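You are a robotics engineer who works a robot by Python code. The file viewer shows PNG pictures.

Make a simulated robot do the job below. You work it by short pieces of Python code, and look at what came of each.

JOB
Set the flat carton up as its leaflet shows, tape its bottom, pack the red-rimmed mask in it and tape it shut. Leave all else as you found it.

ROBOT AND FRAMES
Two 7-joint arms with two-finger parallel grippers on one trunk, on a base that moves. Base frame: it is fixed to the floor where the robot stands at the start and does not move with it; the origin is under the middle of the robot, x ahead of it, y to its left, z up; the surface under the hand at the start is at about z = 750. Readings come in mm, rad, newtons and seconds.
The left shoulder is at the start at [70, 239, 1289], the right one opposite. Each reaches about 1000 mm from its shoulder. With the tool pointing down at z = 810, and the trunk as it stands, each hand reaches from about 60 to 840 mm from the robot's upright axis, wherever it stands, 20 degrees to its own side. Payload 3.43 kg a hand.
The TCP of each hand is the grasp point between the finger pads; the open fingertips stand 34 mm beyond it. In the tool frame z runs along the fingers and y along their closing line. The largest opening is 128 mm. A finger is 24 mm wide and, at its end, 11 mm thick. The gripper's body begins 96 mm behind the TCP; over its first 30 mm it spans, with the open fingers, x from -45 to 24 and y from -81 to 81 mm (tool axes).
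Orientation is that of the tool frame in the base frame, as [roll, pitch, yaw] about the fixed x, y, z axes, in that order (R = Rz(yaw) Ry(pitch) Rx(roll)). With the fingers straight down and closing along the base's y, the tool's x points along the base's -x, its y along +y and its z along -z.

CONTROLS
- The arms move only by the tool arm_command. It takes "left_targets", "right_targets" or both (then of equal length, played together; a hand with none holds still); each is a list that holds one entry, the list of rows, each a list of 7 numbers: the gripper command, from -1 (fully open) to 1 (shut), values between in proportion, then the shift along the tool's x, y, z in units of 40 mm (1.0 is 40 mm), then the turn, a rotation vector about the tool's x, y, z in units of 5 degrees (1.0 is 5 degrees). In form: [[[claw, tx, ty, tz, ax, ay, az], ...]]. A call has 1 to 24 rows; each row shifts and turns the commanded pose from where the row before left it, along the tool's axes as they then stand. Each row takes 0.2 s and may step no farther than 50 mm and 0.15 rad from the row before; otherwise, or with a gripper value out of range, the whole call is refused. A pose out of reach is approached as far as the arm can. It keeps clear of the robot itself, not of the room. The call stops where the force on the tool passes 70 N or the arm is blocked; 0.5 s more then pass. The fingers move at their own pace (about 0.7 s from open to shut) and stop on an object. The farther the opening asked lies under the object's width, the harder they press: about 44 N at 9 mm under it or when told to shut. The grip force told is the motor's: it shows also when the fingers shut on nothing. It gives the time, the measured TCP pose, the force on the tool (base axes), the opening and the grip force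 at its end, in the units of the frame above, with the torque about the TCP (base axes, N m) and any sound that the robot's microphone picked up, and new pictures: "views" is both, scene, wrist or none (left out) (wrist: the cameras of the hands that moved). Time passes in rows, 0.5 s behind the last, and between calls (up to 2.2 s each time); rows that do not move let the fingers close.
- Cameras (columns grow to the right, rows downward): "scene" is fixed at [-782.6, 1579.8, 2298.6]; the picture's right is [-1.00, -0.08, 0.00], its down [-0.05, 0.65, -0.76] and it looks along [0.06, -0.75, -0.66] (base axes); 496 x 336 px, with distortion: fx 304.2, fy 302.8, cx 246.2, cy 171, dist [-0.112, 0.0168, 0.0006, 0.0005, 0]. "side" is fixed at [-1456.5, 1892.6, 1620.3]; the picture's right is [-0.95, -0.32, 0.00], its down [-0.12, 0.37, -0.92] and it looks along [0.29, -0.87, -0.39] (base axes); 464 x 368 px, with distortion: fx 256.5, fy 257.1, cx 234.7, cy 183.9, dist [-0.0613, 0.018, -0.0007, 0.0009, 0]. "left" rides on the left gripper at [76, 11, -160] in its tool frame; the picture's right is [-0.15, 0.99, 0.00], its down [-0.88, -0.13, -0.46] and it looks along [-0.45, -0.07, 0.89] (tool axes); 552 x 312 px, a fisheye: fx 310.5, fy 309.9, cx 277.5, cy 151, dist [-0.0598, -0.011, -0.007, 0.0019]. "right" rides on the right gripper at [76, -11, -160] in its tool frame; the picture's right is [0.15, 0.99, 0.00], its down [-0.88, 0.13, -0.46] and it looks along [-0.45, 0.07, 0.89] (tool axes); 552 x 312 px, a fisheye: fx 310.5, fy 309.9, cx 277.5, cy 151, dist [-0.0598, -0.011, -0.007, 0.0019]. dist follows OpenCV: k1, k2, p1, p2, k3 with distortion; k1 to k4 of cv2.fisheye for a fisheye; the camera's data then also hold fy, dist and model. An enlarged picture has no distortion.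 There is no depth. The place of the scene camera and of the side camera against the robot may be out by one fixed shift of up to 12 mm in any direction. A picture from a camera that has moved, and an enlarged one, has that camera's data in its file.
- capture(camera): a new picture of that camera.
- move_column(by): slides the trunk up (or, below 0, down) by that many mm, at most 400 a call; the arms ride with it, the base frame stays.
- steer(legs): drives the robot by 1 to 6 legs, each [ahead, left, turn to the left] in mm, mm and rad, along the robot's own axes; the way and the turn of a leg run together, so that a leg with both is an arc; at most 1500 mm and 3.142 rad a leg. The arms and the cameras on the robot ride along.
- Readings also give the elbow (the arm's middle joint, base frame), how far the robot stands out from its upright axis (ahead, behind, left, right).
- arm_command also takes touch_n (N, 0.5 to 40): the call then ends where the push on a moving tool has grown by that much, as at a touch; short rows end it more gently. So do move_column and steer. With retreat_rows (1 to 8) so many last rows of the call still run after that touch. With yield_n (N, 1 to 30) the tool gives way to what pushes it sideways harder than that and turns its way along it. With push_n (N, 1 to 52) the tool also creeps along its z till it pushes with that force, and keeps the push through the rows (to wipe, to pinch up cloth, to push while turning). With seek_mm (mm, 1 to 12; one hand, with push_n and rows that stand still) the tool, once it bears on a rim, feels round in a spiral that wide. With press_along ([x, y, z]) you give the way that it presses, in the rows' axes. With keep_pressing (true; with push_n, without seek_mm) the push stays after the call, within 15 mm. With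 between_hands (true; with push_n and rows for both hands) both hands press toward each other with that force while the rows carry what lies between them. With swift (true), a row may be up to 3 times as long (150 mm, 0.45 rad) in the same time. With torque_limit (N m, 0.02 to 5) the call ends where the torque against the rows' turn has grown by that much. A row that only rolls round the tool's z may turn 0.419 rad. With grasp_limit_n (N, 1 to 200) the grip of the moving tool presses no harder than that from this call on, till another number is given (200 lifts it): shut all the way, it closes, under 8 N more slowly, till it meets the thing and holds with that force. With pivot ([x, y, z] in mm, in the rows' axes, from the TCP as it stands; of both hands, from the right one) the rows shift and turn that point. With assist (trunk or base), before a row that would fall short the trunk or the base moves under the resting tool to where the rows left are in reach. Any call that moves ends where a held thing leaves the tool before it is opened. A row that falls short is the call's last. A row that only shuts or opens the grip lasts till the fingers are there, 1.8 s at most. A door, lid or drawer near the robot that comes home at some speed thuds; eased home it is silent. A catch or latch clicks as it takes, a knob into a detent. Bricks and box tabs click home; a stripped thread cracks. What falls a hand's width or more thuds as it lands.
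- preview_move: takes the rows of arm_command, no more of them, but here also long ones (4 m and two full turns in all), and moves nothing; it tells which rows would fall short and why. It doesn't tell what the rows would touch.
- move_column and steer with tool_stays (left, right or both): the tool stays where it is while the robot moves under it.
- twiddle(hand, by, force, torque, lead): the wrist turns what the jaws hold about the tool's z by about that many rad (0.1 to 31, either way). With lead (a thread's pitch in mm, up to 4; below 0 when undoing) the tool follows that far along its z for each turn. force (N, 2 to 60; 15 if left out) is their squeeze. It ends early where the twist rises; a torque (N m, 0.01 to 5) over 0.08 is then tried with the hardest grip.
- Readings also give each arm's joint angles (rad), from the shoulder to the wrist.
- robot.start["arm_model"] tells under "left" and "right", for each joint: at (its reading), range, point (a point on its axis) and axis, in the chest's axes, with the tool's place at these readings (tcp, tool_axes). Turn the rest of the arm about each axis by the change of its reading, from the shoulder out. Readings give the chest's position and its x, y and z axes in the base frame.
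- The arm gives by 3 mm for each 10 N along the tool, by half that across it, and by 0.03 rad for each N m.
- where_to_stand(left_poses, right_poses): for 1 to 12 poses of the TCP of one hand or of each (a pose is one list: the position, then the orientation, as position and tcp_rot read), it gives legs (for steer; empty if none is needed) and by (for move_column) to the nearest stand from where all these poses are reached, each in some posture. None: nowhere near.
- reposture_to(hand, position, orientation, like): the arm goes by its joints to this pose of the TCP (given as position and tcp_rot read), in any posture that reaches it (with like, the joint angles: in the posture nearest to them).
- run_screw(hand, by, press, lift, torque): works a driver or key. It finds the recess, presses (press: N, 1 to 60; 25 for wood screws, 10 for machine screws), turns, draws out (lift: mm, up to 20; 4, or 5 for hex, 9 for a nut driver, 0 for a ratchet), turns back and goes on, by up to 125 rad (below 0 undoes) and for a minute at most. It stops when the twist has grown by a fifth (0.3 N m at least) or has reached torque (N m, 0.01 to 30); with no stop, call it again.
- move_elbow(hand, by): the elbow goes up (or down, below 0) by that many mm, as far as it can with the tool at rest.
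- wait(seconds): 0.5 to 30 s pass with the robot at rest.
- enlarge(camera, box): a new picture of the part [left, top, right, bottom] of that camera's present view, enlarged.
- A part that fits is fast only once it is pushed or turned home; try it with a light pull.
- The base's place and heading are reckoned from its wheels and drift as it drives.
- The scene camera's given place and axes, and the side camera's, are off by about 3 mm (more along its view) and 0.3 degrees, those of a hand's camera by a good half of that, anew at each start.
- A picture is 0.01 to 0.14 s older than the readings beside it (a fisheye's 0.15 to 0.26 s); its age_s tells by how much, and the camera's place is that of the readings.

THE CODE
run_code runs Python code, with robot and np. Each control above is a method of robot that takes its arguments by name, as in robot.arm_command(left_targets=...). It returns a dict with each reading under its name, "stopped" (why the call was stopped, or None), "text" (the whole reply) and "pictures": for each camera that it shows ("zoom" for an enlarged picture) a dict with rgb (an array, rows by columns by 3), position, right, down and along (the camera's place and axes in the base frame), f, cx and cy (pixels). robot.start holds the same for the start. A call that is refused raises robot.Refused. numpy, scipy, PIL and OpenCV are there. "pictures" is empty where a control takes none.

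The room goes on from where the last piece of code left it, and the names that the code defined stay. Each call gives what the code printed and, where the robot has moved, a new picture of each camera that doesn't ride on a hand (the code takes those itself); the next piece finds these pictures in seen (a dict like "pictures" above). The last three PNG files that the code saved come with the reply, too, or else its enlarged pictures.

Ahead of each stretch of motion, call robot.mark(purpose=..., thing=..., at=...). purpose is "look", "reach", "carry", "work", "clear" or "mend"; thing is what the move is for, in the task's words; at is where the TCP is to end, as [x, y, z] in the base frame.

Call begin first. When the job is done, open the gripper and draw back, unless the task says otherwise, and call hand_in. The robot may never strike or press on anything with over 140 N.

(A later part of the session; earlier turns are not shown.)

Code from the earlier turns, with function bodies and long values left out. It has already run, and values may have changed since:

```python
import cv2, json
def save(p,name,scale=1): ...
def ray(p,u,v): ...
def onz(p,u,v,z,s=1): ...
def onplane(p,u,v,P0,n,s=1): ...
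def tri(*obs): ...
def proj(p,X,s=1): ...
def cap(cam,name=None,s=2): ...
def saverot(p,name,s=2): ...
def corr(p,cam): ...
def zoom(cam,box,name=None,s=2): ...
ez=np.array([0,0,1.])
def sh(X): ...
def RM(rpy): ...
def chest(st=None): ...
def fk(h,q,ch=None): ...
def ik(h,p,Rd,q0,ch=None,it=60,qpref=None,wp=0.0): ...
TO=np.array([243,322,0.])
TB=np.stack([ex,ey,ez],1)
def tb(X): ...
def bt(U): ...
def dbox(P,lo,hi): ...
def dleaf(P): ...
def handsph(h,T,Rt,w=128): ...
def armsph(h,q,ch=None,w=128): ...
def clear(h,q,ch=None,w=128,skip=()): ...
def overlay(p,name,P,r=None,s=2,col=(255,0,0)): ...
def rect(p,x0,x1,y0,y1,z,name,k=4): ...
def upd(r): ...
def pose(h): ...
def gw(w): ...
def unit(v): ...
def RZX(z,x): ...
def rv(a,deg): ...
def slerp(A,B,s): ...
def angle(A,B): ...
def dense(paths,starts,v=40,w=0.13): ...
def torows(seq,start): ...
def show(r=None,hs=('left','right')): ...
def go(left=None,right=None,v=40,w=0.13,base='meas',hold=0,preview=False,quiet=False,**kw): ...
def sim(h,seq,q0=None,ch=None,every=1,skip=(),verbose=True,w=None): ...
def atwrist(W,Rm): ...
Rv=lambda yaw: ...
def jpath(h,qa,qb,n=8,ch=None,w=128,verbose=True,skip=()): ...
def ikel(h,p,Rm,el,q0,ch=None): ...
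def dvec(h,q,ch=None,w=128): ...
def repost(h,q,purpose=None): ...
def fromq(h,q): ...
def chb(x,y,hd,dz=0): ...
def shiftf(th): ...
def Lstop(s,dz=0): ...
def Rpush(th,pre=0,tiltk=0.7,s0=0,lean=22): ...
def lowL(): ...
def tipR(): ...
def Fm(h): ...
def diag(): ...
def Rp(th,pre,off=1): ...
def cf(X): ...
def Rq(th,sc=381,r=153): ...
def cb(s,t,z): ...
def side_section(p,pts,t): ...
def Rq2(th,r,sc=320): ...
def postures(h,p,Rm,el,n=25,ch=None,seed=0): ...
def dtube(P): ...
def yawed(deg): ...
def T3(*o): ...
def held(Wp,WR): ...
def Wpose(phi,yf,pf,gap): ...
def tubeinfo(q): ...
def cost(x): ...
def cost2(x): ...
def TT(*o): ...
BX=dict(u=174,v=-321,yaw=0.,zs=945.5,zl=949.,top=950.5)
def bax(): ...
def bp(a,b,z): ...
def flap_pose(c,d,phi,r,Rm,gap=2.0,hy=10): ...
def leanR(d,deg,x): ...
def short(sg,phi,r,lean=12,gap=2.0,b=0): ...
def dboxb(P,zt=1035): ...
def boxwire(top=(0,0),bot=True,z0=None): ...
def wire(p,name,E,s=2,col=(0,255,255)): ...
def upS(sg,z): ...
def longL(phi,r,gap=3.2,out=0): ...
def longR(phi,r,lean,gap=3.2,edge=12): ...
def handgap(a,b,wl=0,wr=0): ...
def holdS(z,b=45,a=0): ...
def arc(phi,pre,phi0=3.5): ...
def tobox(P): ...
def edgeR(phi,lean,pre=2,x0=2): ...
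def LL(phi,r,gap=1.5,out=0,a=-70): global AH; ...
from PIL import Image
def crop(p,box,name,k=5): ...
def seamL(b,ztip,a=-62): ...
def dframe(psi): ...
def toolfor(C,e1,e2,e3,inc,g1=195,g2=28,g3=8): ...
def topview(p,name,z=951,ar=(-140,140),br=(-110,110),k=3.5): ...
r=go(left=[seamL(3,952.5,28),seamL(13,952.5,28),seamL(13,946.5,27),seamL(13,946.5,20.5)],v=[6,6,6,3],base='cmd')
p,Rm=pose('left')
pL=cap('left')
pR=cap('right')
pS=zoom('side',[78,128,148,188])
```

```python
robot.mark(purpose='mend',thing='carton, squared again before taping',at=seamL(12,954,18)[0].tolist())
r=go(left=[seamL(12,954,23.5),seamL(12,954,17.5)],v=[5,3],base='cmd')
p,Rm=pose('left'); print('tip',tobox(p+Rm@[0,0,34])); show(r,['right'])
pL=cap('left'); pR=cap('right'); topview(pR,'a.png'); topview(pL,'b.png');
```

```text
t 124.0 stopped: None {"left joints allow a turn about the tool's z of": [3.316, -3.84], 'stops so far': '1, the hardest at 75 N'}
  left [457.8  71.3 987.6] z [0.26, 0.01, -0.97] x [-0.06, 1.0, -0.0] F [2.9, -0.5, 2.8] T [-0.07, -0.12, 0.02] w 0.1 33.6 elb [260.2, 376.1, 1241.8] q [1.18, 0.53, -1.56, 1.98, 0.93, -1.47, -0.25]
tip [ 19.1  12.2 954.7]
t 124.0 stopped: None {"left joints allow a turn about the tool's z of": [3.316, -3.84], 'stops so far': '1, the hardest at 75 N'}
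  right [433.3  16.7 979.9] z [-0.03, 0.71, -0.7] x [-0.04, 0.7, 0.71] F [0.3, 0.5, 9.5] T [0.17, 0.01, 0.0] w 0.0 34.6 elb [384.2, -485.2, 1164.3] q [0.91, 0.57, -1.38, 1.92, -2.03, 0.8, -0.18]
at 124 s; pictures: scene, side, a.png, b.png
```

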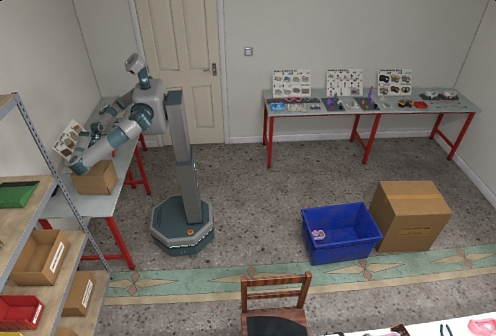

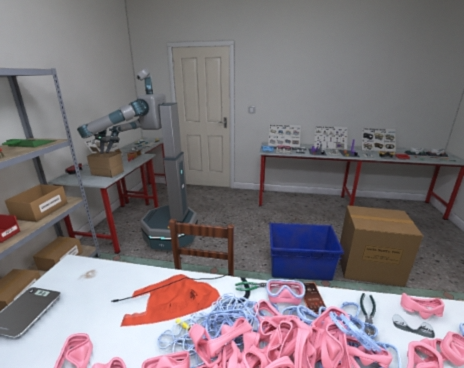

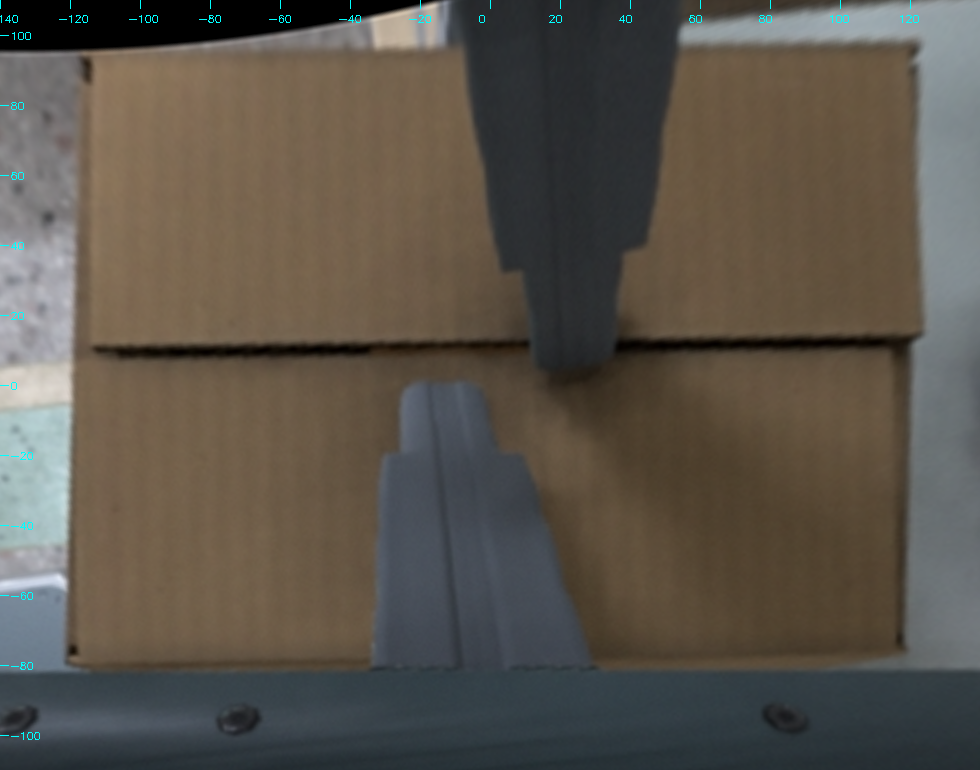

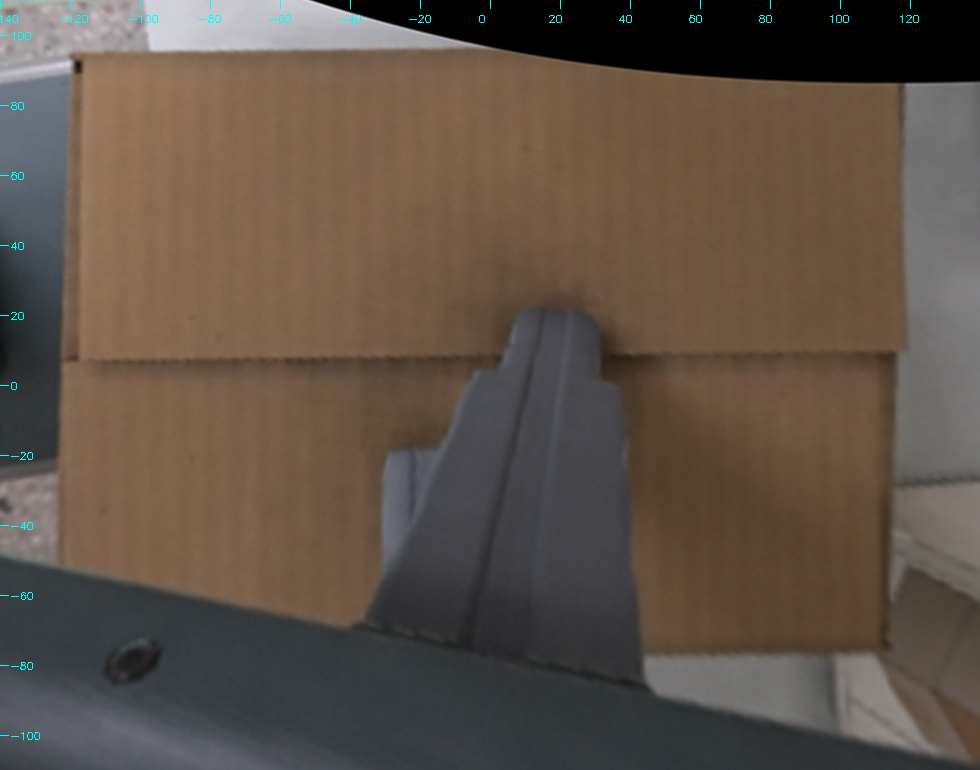

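```python
robot.mark(purpose='work',thing='long flaps of the carton, held at the seam',at=seamL(11,944,19)[0].tolist())
r=go(left=[seamL(11,950,19),seamL(11,943.5,18)],v=[4,4],base='cmd')
C0=np.array([543,-572,782.]); e1=np.array([-0.30,0.954,0]); e2=np.array([0.954,0.30,0])
INC=25
g=toolfor(C0,e1,e2,ez,INC,196,28,10); pre=g[0]-120*g[1][:,2]
pr_,Rr=pose('right')
robot.mark(purpose='reach',thing='tape dispenser',at=g[0].tolist())
W=[(pr_+[0,-12,22],Rr,1),(pr_+[8,-90,45],slerp(Rr,g[1],.2),0.7),(np.array([495,-300,985.]),slerp(Rr,g[1],.8),0.1),(pre,g[1],gw(60))]
r=go(right=W,v=[14,35,48,38])
show(r,['left']); print(tobox(pose('left')[0]+34*pose('left')[1][:,2]))
pR=cap('right','a.png'); zoom('scene',[95,125,135,160],'b.png'); pL=cap('left'); topview(pL,'c.png');
```

```text
t 125.0 stopped: None {"left joints allow a turn about the tool's z of": [3.316, -4.014], 'stops so far': '1, the hardest at 75 N'}
  left [457.9  69.7 984. ] z [0.26, 0.01, -0.97] x [-0.06, 1.0, -0.0] F [0.9, 0.1, 14.6] T [-0.06, -0.03, -0.01] w 0.1 34.5 elb [256.9, 374.6, 1235.7] q [1.17, 0.52, -1.56, 1.97, 0.92, -1.46, -0.25]
t 129.3 stopped: None {"right joints allow a turn about the tool's z of": [4.538, -1.571], 'stops so far': '1, the hardest at 75 N'}
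  right [ 525.2 -428.6  899.7] z [-0.12, 0.4, -0.91] x [-0.27, 0.87, 0.42] F [0.6, -0.2, -0.2] T [0.01, 0.01, -0.02] w 59.1 0.2 elb [290.8, -679.7, 1264.0] q [0.9, 1.13, -1.38, 1.54, -1.38, 1.04, -1.44]
t 129.3 stopped: None {"right joints allow a turn about the tool's z of": [4.538, -1.571], 'stops so far': '1, the hardest at 75 N'}
  left [456.8  68.9 982.4] z [0.26, 0.01, -0.97] x [-0.05, 1.0, -0.0] F [0.4, -0.6, 15.9] T [-0.03, 0.02, -0.01] w 0.1 33.9 elb [256.9, 374.6, 1235.7] q [1.17, 0.52, -1.56, 1.97, 0.92, -1.46, -0.25]
[ 18.    9.8 949.6]
at 129 s; pictures: scene, side, a.png, b.png, c.png
```

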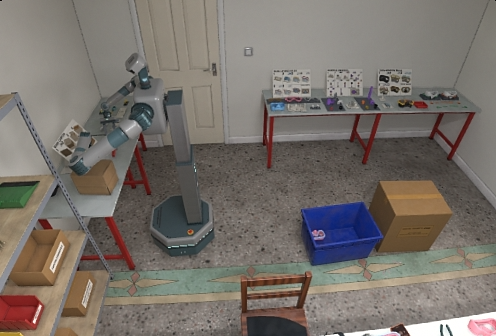

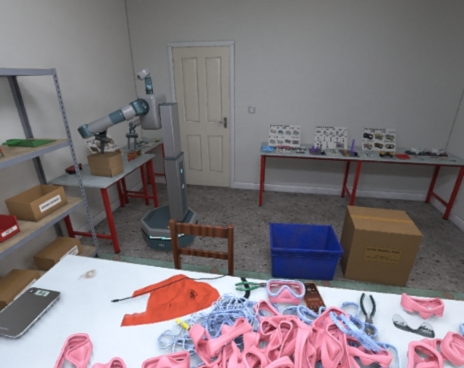

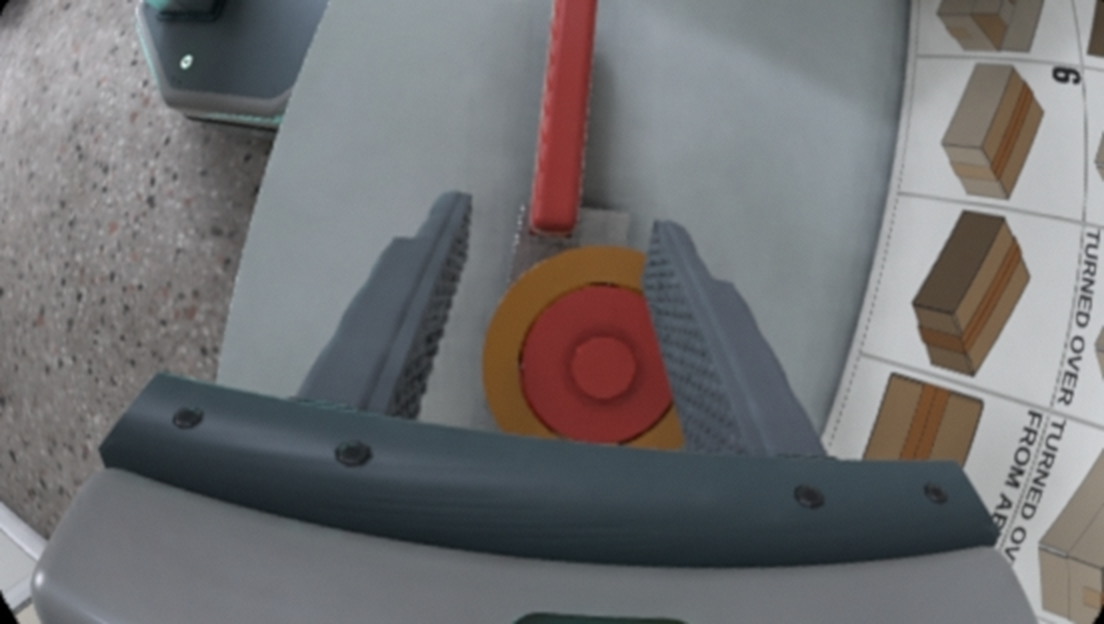

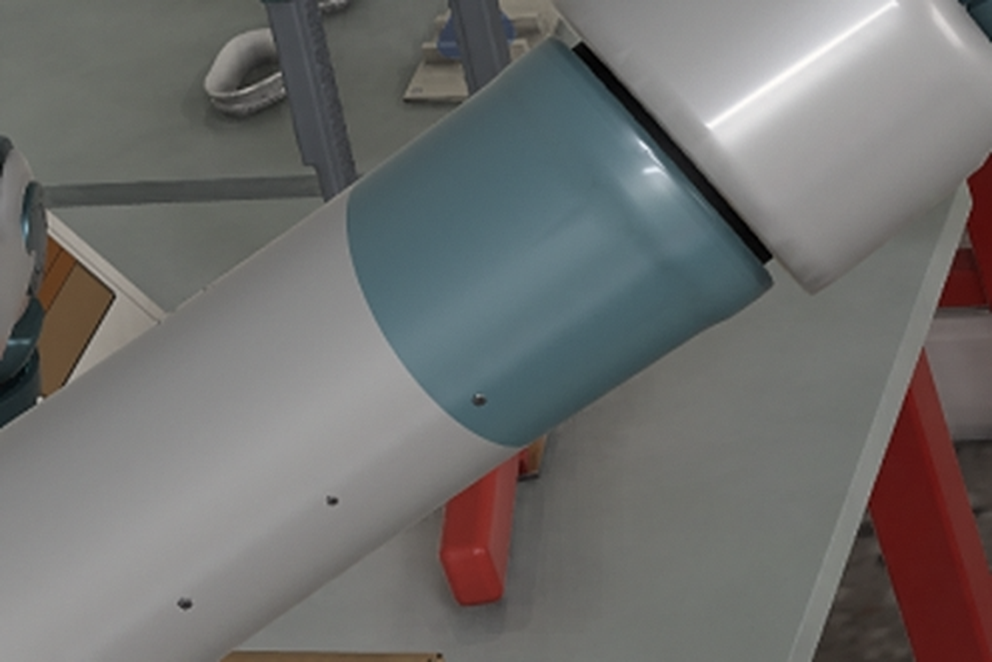

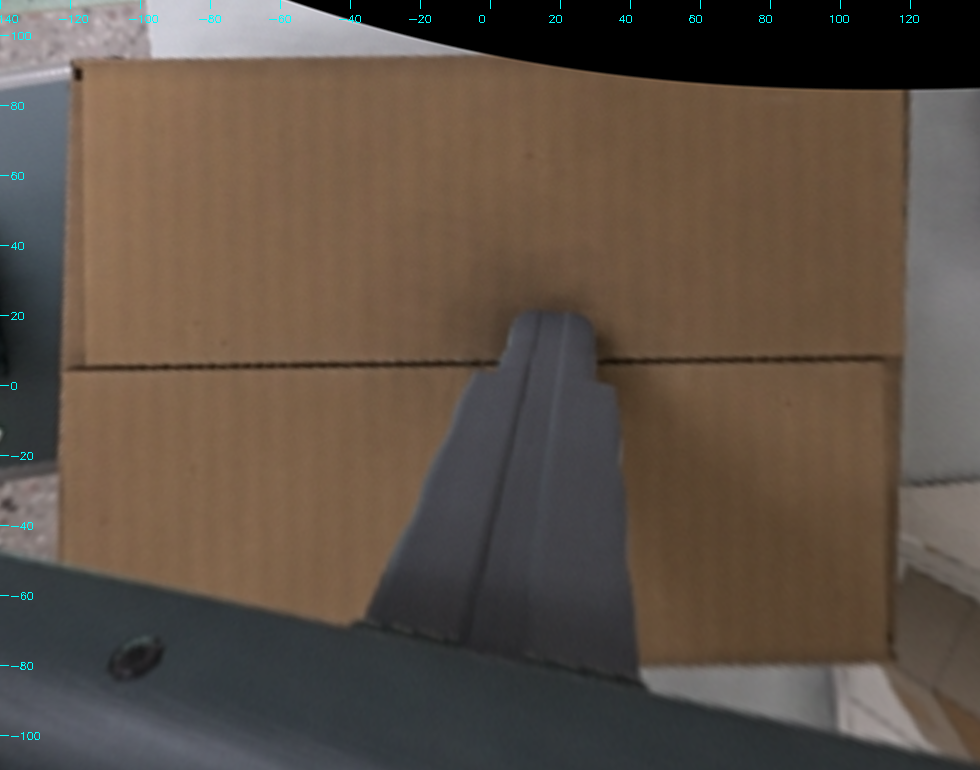

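```python
def planeview(p,name,O,X,Y,xr,yr,k=3.5):
    a=np.arange(xr[0],xr[1],1/k); b=np.arange(yr[1],yr[0],-1/k); AA,BB=np.meshgrid(a,b)
    P=O+AA.reshape(-1,1)*X+BB.reshape(-1,1)*Y
    uv=proj(p,P,1).reshape(AA.shape+(2,)).astype(np.float32)
    im=cv2.remap(p['rgb'],uv[...,0],uv[...,1],cv2.INTER_CUBIC)
    for x in range(int(np.ceil(xr[0]/20))*20,int(xr[1]),20):
        u=int((x-xr[0])*k); cv2.line(im,(u,0),(u,8),(0,255,255),1); cv2.putText(im,str(x),(u-12,22),0,.35,(0,255,255),1)
    for y in range(int(np.ceil(yr[0]/20))*20,int(yr[1]),20):
        v=int((yr[1]-y)*k); cv2.line(im,(0,v),(8,v),(0,255,255),1); cv2.putText(im,str(y),(10,v+4),0,.35,(0,255,255),1)
    Image.fromarray(im).save(name); return im
e1/=np.linalg.norm(e1); e2/=np.linalg.norm(e2)
pR0=pR
planeview(pR,'a.png',np.array([543,-572,797.]),e2,e1,(-40,140),(60,300),4)
pS0=zoom('side',[120,145,152,170],'b.png')
def dco(P): return np.array([(P-C0)@e1,(P-C0)@e2,P[2]])
X,e=tri((pR,603,368,2),(pS0,341,240,2)); print('hub',dco(X),e)
X,e=tri((pR,553,229,2),(pS0,364,314,2)); print('handle front top',dco(X),e)
```

```text
hub [108.8  57.3 812.5] [0.5215056545135968, 0.5215056545136294]
handle front top [166.6  28.2 798.3] [0.9839007326371478, 0.9839007326371215]
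at 129 s; pictures: a.png, b.png
```

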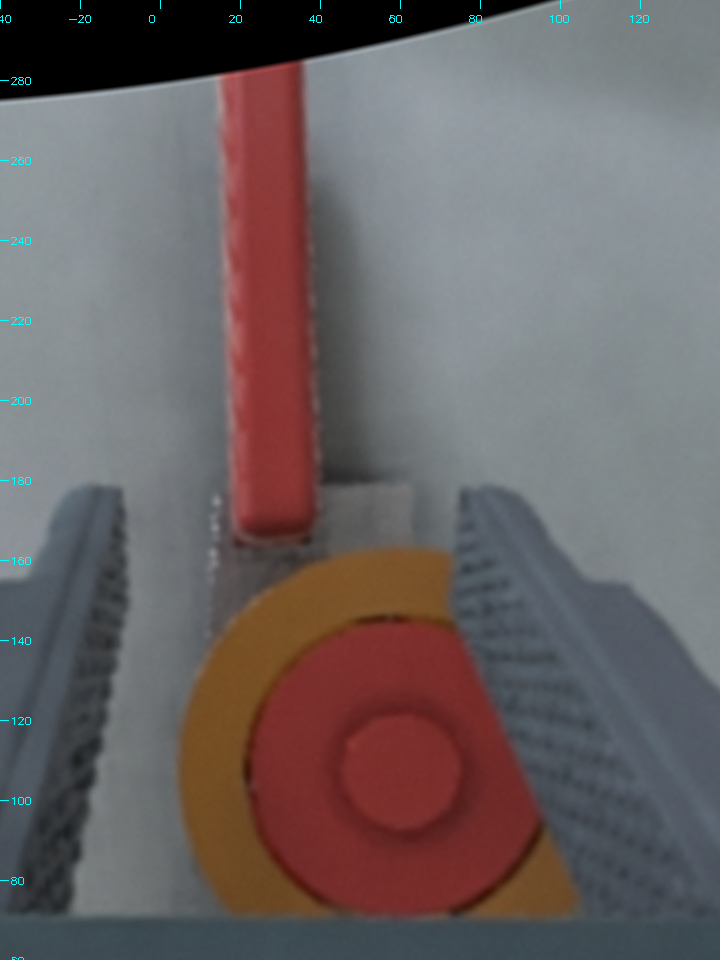

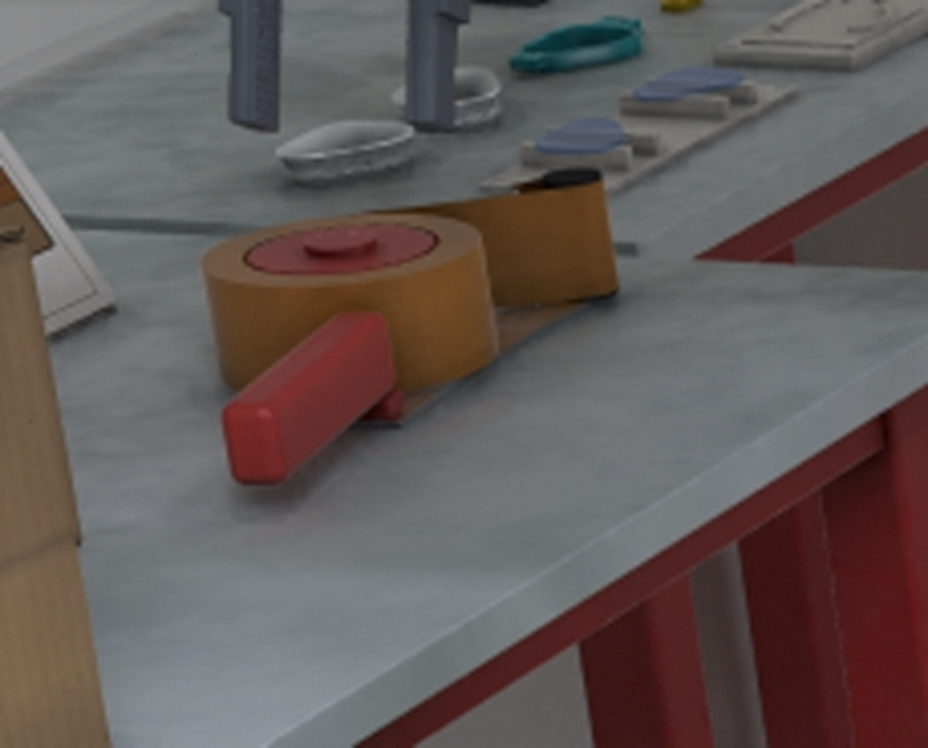

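```python
Gp=C0+196*e1+27.7*e2+10*ez
Rz=rv(ez,1.8); e1n=Rz@e1; e2n=Rz@e2
print('roller->grip',(Gp-C0)@e1n,(Gp-C0)@e2n)
g=toolfor(Gp,e1n,e2n,ez,INC,0,0,0)
robot.mark(purpose='reach',thing='tape dispenser',at=g[0].tolist())
r=go(right=[(g[0]-45*g[1][:,2],g[1],gw(50)),(g[0],g[1],gw(46))],v=[28,14])
r=go(right=[(None,None,1)],base='cmd',hold=2)
show(r,['left'])
pR=cap('right','a.png'); zoom('side',[120,145,152,170],'b.png'); pL=cap('left'); topview(pL,'c.png');
```

```text
roller->grip 195.03320780521926 33.84284050144395
t 131.3 stopped: None {"right joints allow a turn about the tool's z of": [4.538, -1.396], 'stops so far': '1, the hardest at 75 N'}
  right [ 509.1 -377.   792. ] z [-0.14, 0.39, -0.91] x [-0.3, 0.86, 0.42] F [-0.1, 0.0, -0.3] T [-0.01, 0.01, -0.01] w 46.3 0.0 elb [311.5, -627.3, 1200.4] q [0.8, 0.94, -1.44, 1.37, -1.43, 0.91, -1.49]
t 132.3 stopped: None {'left_mean force': [0.0, -0.23, 15.23], 'right_mean force': [-0.62, 0.07, 0.42], "right joints allow a turn about the tool's z of": [4.538, -1.396], 'stops so far': '1, the hardest at 75 N'}
  right [ 509.9 -376.2  790.8] z [-0.14, 0.4, -0.91] x [-0.3, 0.86, 0.42] F [-1.3, -0.5, -0.3] T [-0.01, -0.05, -0.11] w 21.4 43.7 elb [311.5, -627.3, 1200.4] q [0.8, 0.94, -1.44, 1.37, -1.43, 0.91, -1.49]
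t 132.3 stopped: None {'left_mean force': [0.0, -0.23, 15.23], 'right_mean force': [-0.62, 0.07, 0.42], "right joints allow a turn about the tool's z of": [4.538, -1.396], 'stops so far': '1, the hardest at 75 N'}
  left [456.8  69.  982.5] z [0.26, 0.01, -0.97] x [-0.05, 1.0, -0.0] F [0.3, -1.4, 15.1] T [-0.04, 0.01, 0.02] w 0.1 33.8 elb [256.9, 374.6, 1235.7] q [1.17, 0.52, -1.56, 1.97, 0.92, -1.46, -0.25]
at 132 s; pictures: scene, side, a.png, b.png, c.png
```

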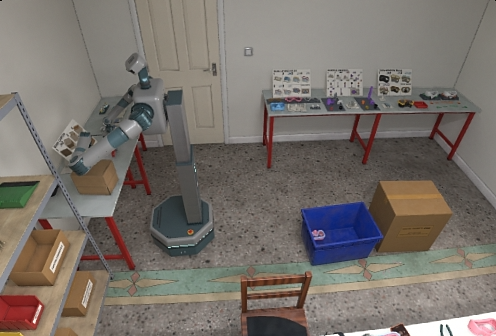

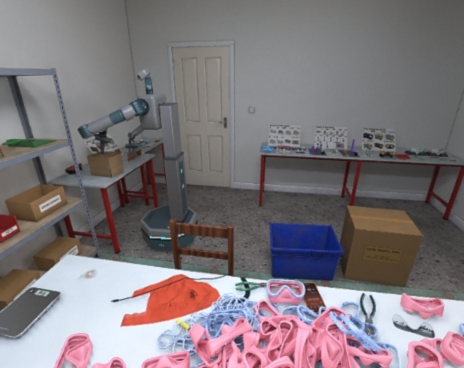

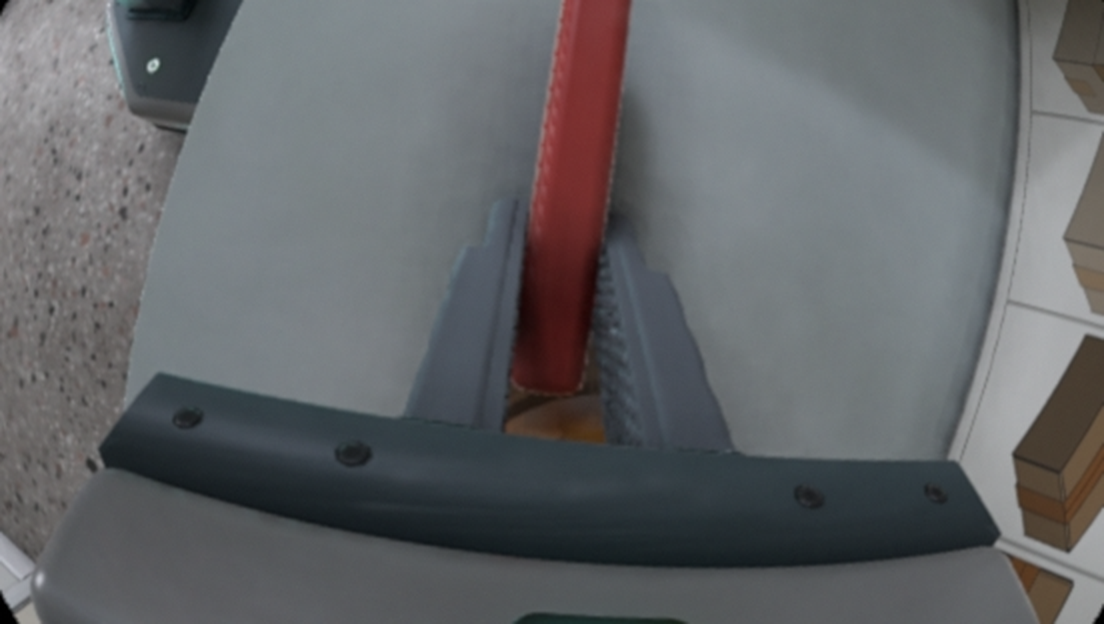

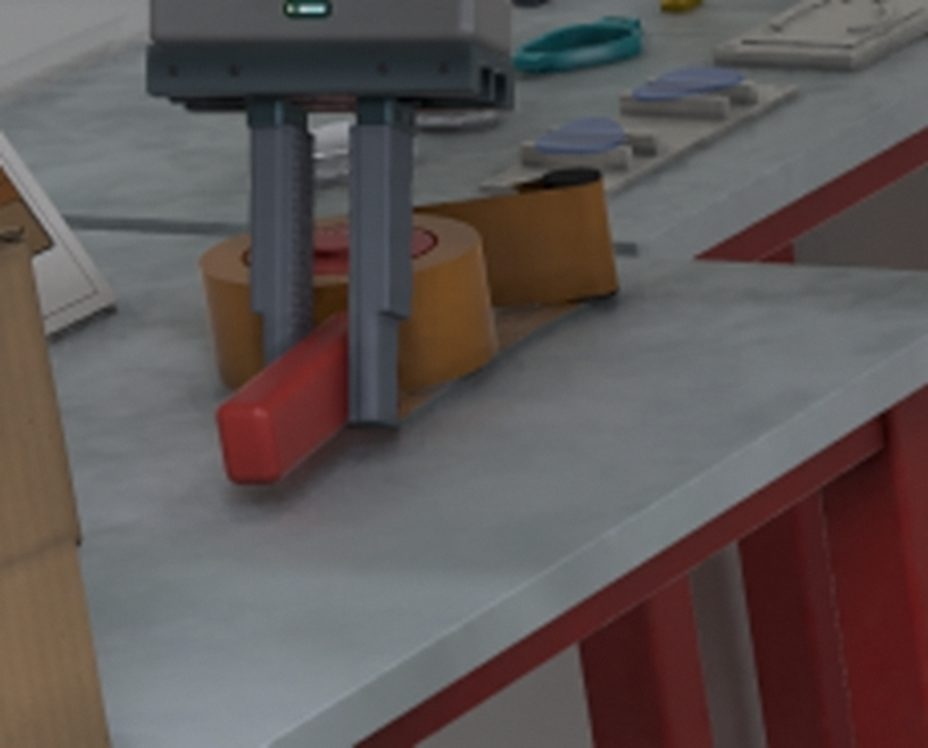

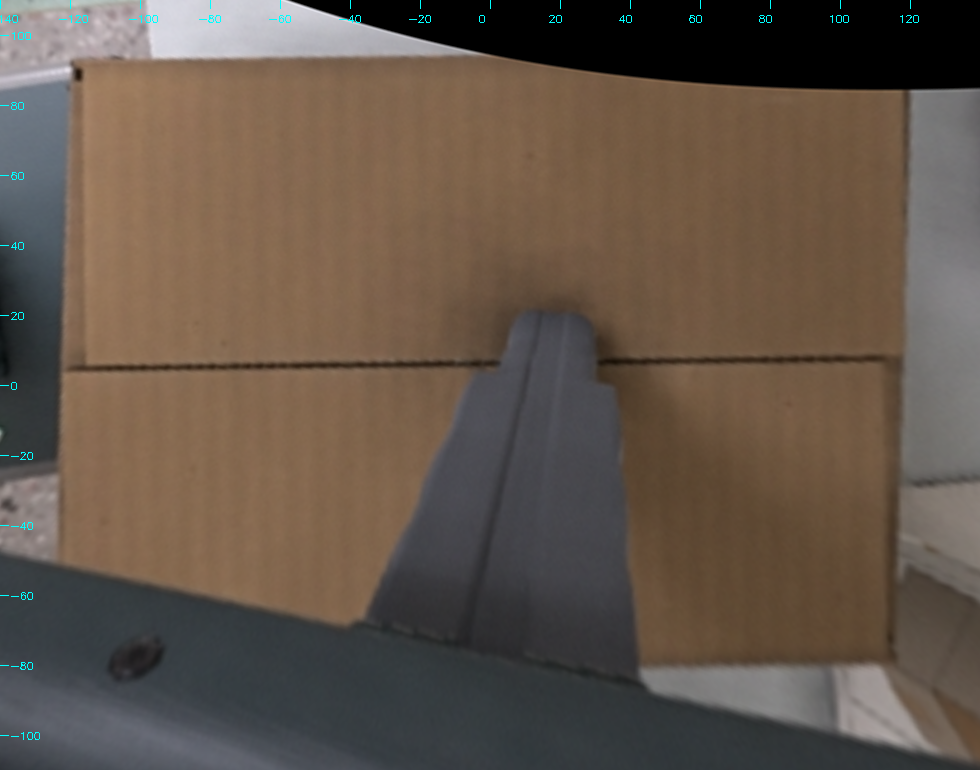

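```python
GRASP=pose('right'); print(GRASP)
o=bp(0,7.5,0); U=tb(o); BX['u'],BX['v']=U[0],U[1]; BX['yaw']+=0.75; A,Bv=bax()
pg,Rg=GRASP
d1=Rg[:,0].copy(); d1[2]=0; d1/=np.linalg.norm(d1); d2=np.cross(d1,ez)
DT=dict(C=Rg.T@(C0-pg),R=Rg.T@np.c_[d2,d1,ez])   # dispenser frame (e2,e1,e3) in tool
print(DT)
def tool_at(Cw,psi):
    e1_,e2_,e3_=dframe(psi); Rm=np.c_[e2_,e1_,e3_]@DT['R'].T
    return (Cw-Rm@DT['C'],Rm)
def gun(a,z,psi,b=0): return tool_at(bp(a,b,z),psi)
def gunpose(pr=None):
    p,Rm=pr or pose('right'); return p+Rm@DT['C'],Rm@DT['R']
def gunpts(pr):
    Cw,D=gunpose(pr); P=[]
    for s3 in(-32,30):
        for t in np.linspace(0,2*np.pi,12,endpoint=False):
            P+=[(12*np.cos(t),12*np.sin(t),s3),(60+55*np.cos(t),107+55*np.sin(t),s3)]
    P+=[(34+x,y,z) for x in(-11,11) for y in(200,245,293) for z in(-15,15)]
    return Cw+np.array(P)@D.T
def gunclear(pr):
    P=gunpts(pr); U=(P-TO)@TB; Bq=np.array([tobox(x) for x in P])
    return dict(table=round(P[:,2].min()-750),leaf=round(dleaf(U).min()),box=round(dbox(Bq,np.array([-123,-89,750]),np.array([123,89,951])).min()))
tg=gun(152,985,-10)
W=[(pg+[0,0,45],Rg,1),(pg+[15,20,170],slerp(Rg,tg[1],.25),1),(np.array([590,-215,1110.]),slerp(Rg,tg[1],.65),1),(tg[0]+[-5,-70,10],slerp(Rg,tg[1],.95),1),tg+(1,)]
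seq=dense({'right':W},{'right':pose('right')},40,0.12)['right']
Q=sim('right',seq,every=2)
for s_ in seq[::2]: print(gunclear(s_[:2]),round(handgap(pose('left'),s_[:2],0,21)))
```

```text
(array([ 509.9, -376.2,  790.8]), array([[-0.3,  0.9, -0.1],
       [ 0.9,  0.3,  0.4],
       [ 0.4, -0. , -0.9]]))
{'C': array([-181.5,  -32.6,  -74.1]), 'R': array([[-0. ,  0.9,  0.4],
       [ 1. ,  0. , -0. ],
       [-0. ,  0.4, -0.9]])}
0 [ 509.9 -376.2  813.3] err 0 0.00 elb [ 311.3 -636.9 1208.3] [0.82, 0.97, -1.44, 1.42, -1.44, 0.93, -1.45] [('table', (30, 52)), ('leaf', (163, 78)), ('wall', (355, 78))]
2 [ 513.6 -371.2  867. ] err 0 0.00 elb [ 304.6 -654.9 1229.2] [0.85, 1.03, -1.39, 1.48, -1.32, 0.98, -1.48] [('table', (84, 36)), ('leaf', (183, 78)), ('wall', (351, 78))]
4 [ 521.1 -361.2  929.5] err 0 0.00 elb [ 295.3 -668.9 1241.9] [0.85, 1.08, -1.29, 1.48, -1.08, 1.05, -1.58] [('table', (149, 36)), ('leaf', (199, 78)), ('wall', (343, 78))]
6 [ 535.8 -332.7  985.7] err 0 0.00 elb [ 297.8 -666.6 1241.1] [0.84, 1.07, -1.21, 1.46, -0.87, 1.1, -1.62] [('leaf', (203, 78)), ('table', (209, 52)), ('wall', (327, 78))]
8 [ 557.5 -285.6 1035.4] err 0 0.00 elb [ 311.1 -648.3 1227.5] [0.84, 1.0, -1.13, 1.42, -0.7, 1.12, -1.63] [('leaf', (195, 78)), ('table', (263, 52)), ('wall', (303, 80))]
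10 [ 579.1 -238.5 1085.1] err 0 0.00 elb [ 324.8 -624.9 1210.2] [0.83, 0.92, -1.06, 1.39, -0.55, 1.11, -1.62] [('leaf', (187, 78)), ('wall', (278, 80)), ('table', (311, 78))]
12 [ 601.8 -179.  1122.1] err 0 0.00 elb [ 343.5 -585.7 1186.5] [0.82, 0.81, -1.0, 1.35, -0.45, 1.05, -1.61] [('leaf', (172, 78)), ('wall', (251, 80)), ('table', (325, 78))]
14 [ 625.4 -107.  1146.2] err 0 0.00 elb [ 364.6 -526.4 1160.6] [0.83, 0.65, -0.96, 1.27, -0.38, 1.0, -1.63] [('leaf', (149, 78)), ('wall', (221, 80)), ('table', (322, 21))]
16 [ 648.9  -35.  1170.3] err 0 0.00 elb [ 381.  -453.7 1141. ] [0.84, 0.47, -0.91, 1.14, -0.32, 0.97, -1.67] [('leaf', (129, 78)), ('wall', (192, 80)), ('table', (310, 21))]
18 [ 663.2   36.  1177.3] err 0 0.00 elb [ 388.2 -374.3 1131.3] [0.86, 0.28, -0.87, 0.97, -0.29, 0.98, -1.75] [('leaf', (110, 78)), ('wall', (171, 80)), ('table', (292, 21))]
19 [ 665.7   71.  1172.3] err 0 0.00 elb [ 388.4 -333.1 1131.3] [0.87, 0.18, -0.85, 0.86, -0.28, 1.01, -1.8] [('leaf', (107, 79)), ('wall', (165, 80)), ('table', (279, 21))]
{'table': 22, 'leaf': 100, 'box': 259} 390
{'table': 56, 'leaf': 116, 'box': 252} 395
{'table': 80, 'leaf': 136, 'box': 242} 394
{'table': 100, 'leaf': 143, 'box': 225} 352
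{'table': 120, 'leaf': 141, 'box': 221} 294
{'table': 147, 'leaf': 140, 'box': 225} 242
{'table': 171, 'leaf': 132, 'box': 187} 193
{'table': 191, 'leaf': 117, 'box': 115} 150
{'table': 215, 'leaf': 110, 'box': 24} 140
{'table': 226, 'leaf': 125, 'box': 33} 115
at 132 s; pictures: none, as the robot has not moved
```

```python
robot.mark(purpose='carry',thing='tape dispenser',at=tg[0].tolist())
r=go(right=W,v=[16,32,40,40,25],w=0.11,hold=2)
show(r,['left']); print(tobox(gunpose()[0]))
def gunwire(pr=None):
    Cw,D=gunpose(pr); E=[]
    for s3 in(-24,24):
        for c,rad in(((0,0),12),((60,107),54)):
            P=[Cw+D@[c[0]+rad*np.cos(t),c[1]+rad*np.sin(t),s3] for t in np.linspace(0,2*np.pi,7 if rad<20 else 13)]
            E+=[(a,a) for a in P]
    E+=[(Cw+D@[0,0,-30],Cw+D@[0,0,30])]
    return E
pL=cap('left'); wire(pL,'a.png',gunwire())
pS=zoom('side',[70,110,130,170]); wire(pS,'b.png',gunwire()); pC=zoom('scene',[50,120,110,180]); wire(pC,'c.png',gunwire())
```

```text
t 138.1 stopped: None {'left_mean force': [-0.4, -0.61, 15.95], 'right_mean force': [0.14, 0.3, -4.38], "right joints allow a turn about the tool's z of": [5.236, -1.396], 'stops so far': '1, the hardest at 75 N'}
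  right [ 665.8   70.2 1174.4] z [0.01, 0.91, 0.42] x [0.19, -0.41, 0.89] F [-0.1, -0.3, -3.6] T [-0.09, 0.01, 0.01] w 21.4 44.1 elb [385.2, -337.0, 1126.5] q [0.85, 0.2, -0.83, 0.92, -0.3, 0.99, -1.78]
t 138.1 stopped: None {'left_mean force': [-0.4, -0.61, 15.95], 'right_mean force': [0.14, 0.3, -4.38], "right joints allow a turn about the tool's z of": [5.236, -1.396], 'stops so far': '1, the hardest at 75 N'}
  left [456.2  70.  982.4] z [0.26, 0.01, -0.97] x [-0.05, 1.0, -0.0] F [0.2, -0.3, 15.1] T [-0.03, 0.01, -0.02] w 0.1 34.0 elb [256.9, 374.6, 1235.7] q [1.17, 0.52, -1.56, 1.98, 0.92, -1.46, -0.25]
[151.9  -0.6 987.1]
at 138 s; pictures: scene, side, a.png, b.png, c.png
```

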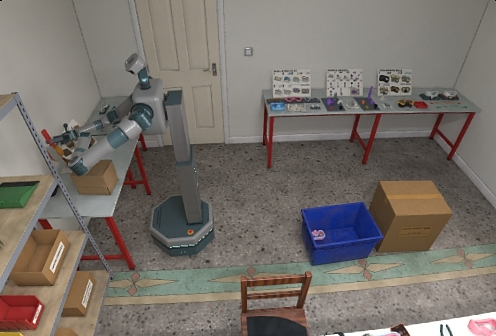

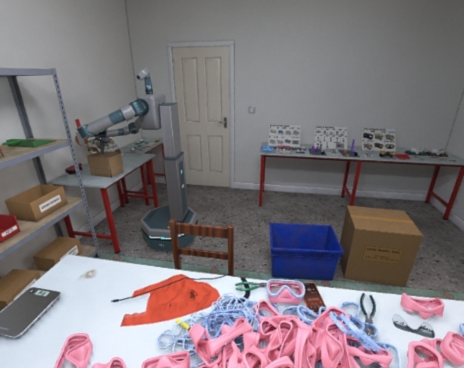

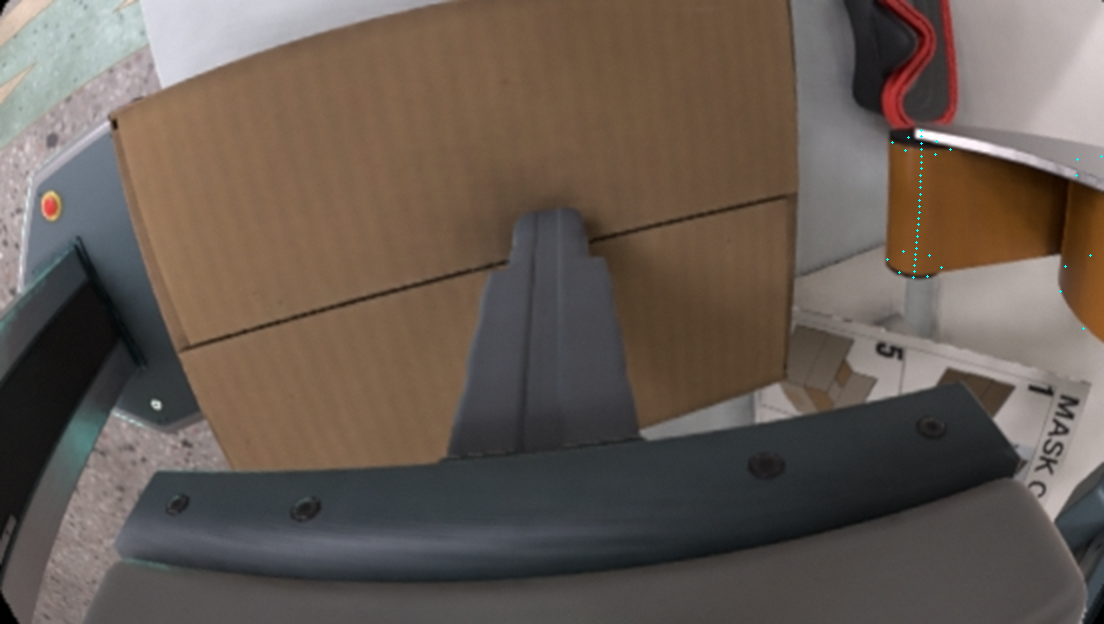

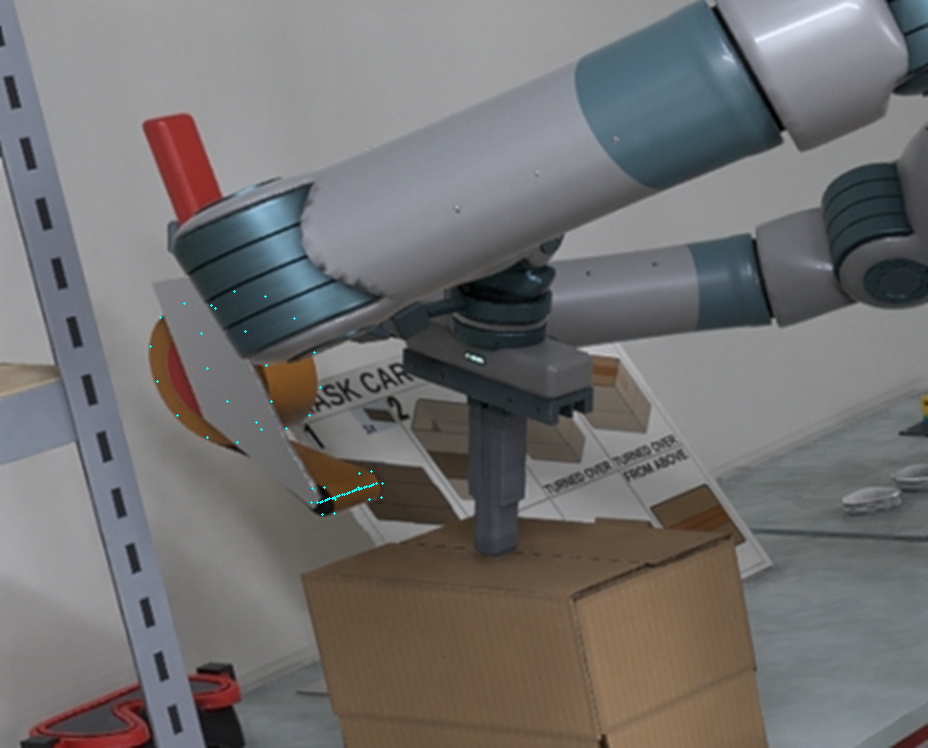

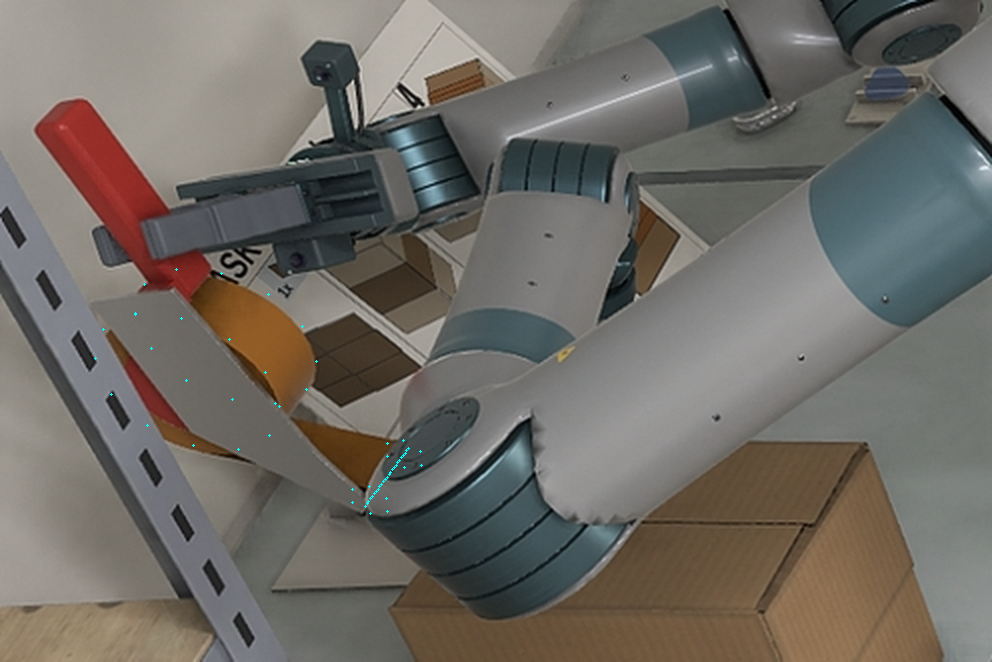

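```python
pz=zoom('side',[84,142,100,155],'a.png'); pzl=zoom('left',[420,40,552,165],'b.png'); pzc=zoom('scene',[58,152,80,172],'c.png')
```

```text
at 138 s; pictures: a.png, b.png, c.png
```

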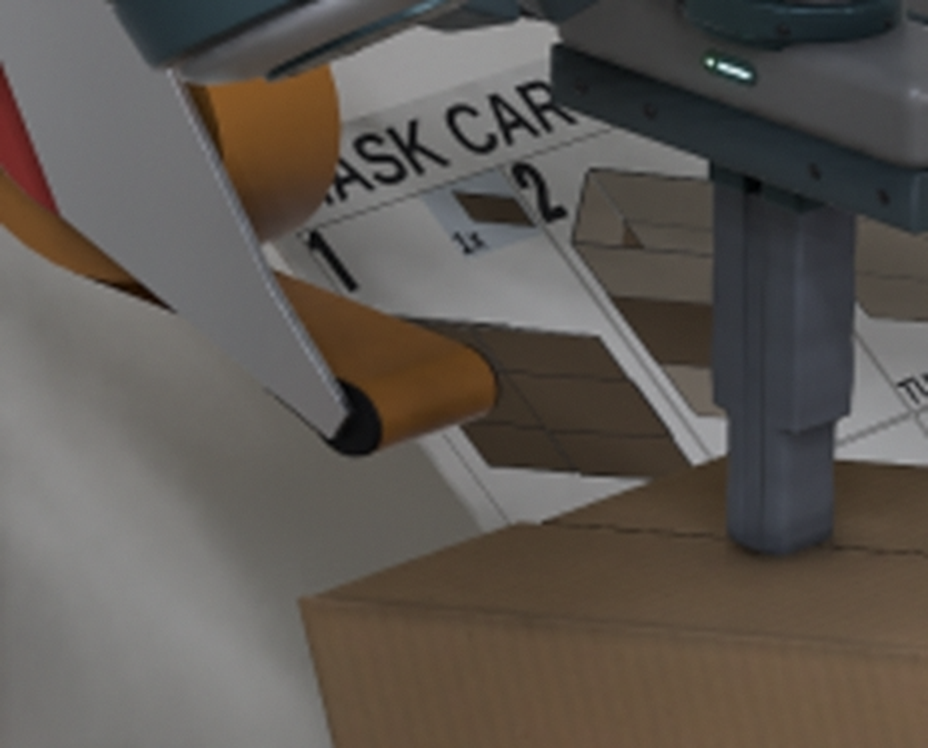

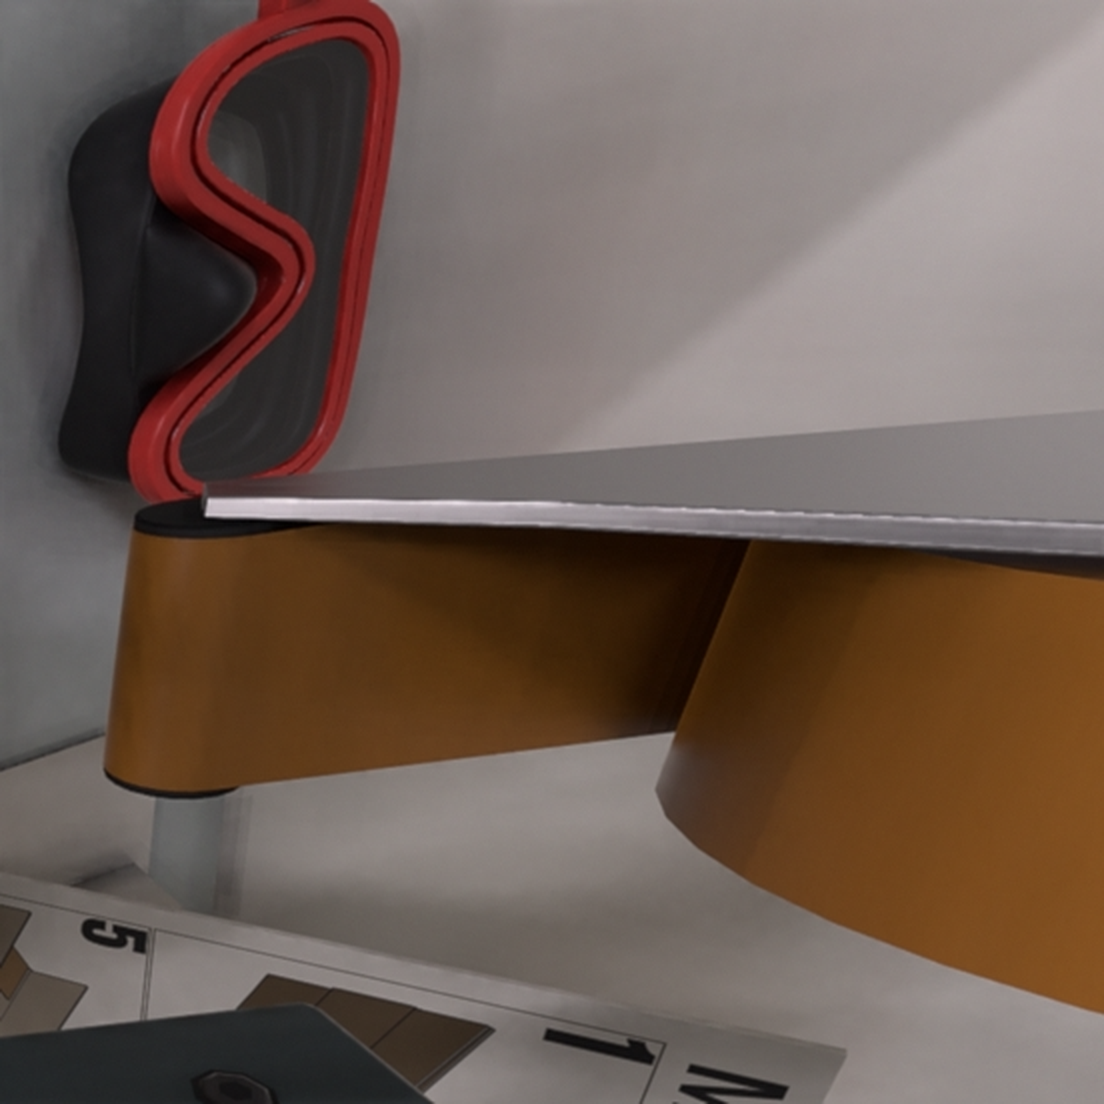

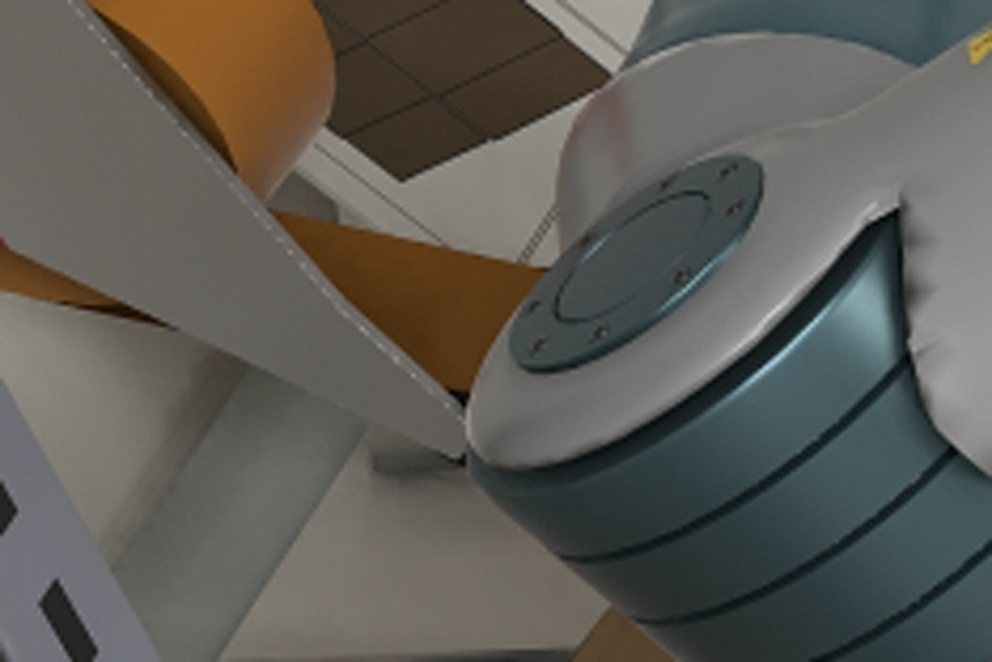

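```python
Cw,D=gunpose()
pz2=zoom('side',[76,128,100,155])
planeview(pz2,'a.png',Cw-31*D[:,2],D[:,0],D[:,1],(-30,130),(-30,130),6)
pzc2=zoom('scene',[52,142,80,172])
planeview(pzc2,'b.png',Cw-31*D[:,2],D[:,0],D[:,1],(-30,130),(-30,130),6)
def gco(P): return (P-Cw)@D
for nm,(u,v) in dict(tapeL=(134,531),tapeR=(106,770)).items():
    print(nm,[gco(onplane(pzl,u,v,Cw+s3*D[:,2],D[:,2],2)).round(1) for s3 in ((-24,) if nm=='tapeL' else (24,))])
X,e=tri((pzl,203,490,2),(pz,349,413,2)); print('plate tip lead corner',gco(X),e)
X,e=tri((pzl,134,531,2),(pz,381,428,2)); print('tape L edge lead',gco(X),e)
X,e=tri((pzl,106,770,2),(pz,497,381,2)); print('tape R edge lead',gco(X),e)
wire(pzl,'c.png',[(Cw+D@[12*np.cos(t),12*np.sin(t),s3],)*2 for t in np.linspace(0,6.28,24) for s3 in(-24,24)])
```

```text
tapeL [array([ -6. , -11.2, -24. ])]
tapeR [array([-9.7, -7.8, 24. ])]
plate tip lead corner [ -9.8   3.5 -33.7] [0.5096455000609533, 0.5096455000610487]
tape L edge lead [-14.4  -3.9 -27.5] [1.4642366235753026, 1.4642366235751123]
tape R edge lead [-18.7  -0.4  17.7] [1.2714574518150703, 1.2714574518150064]
at 138 s; pictures: a.png, b.png, c.png
```

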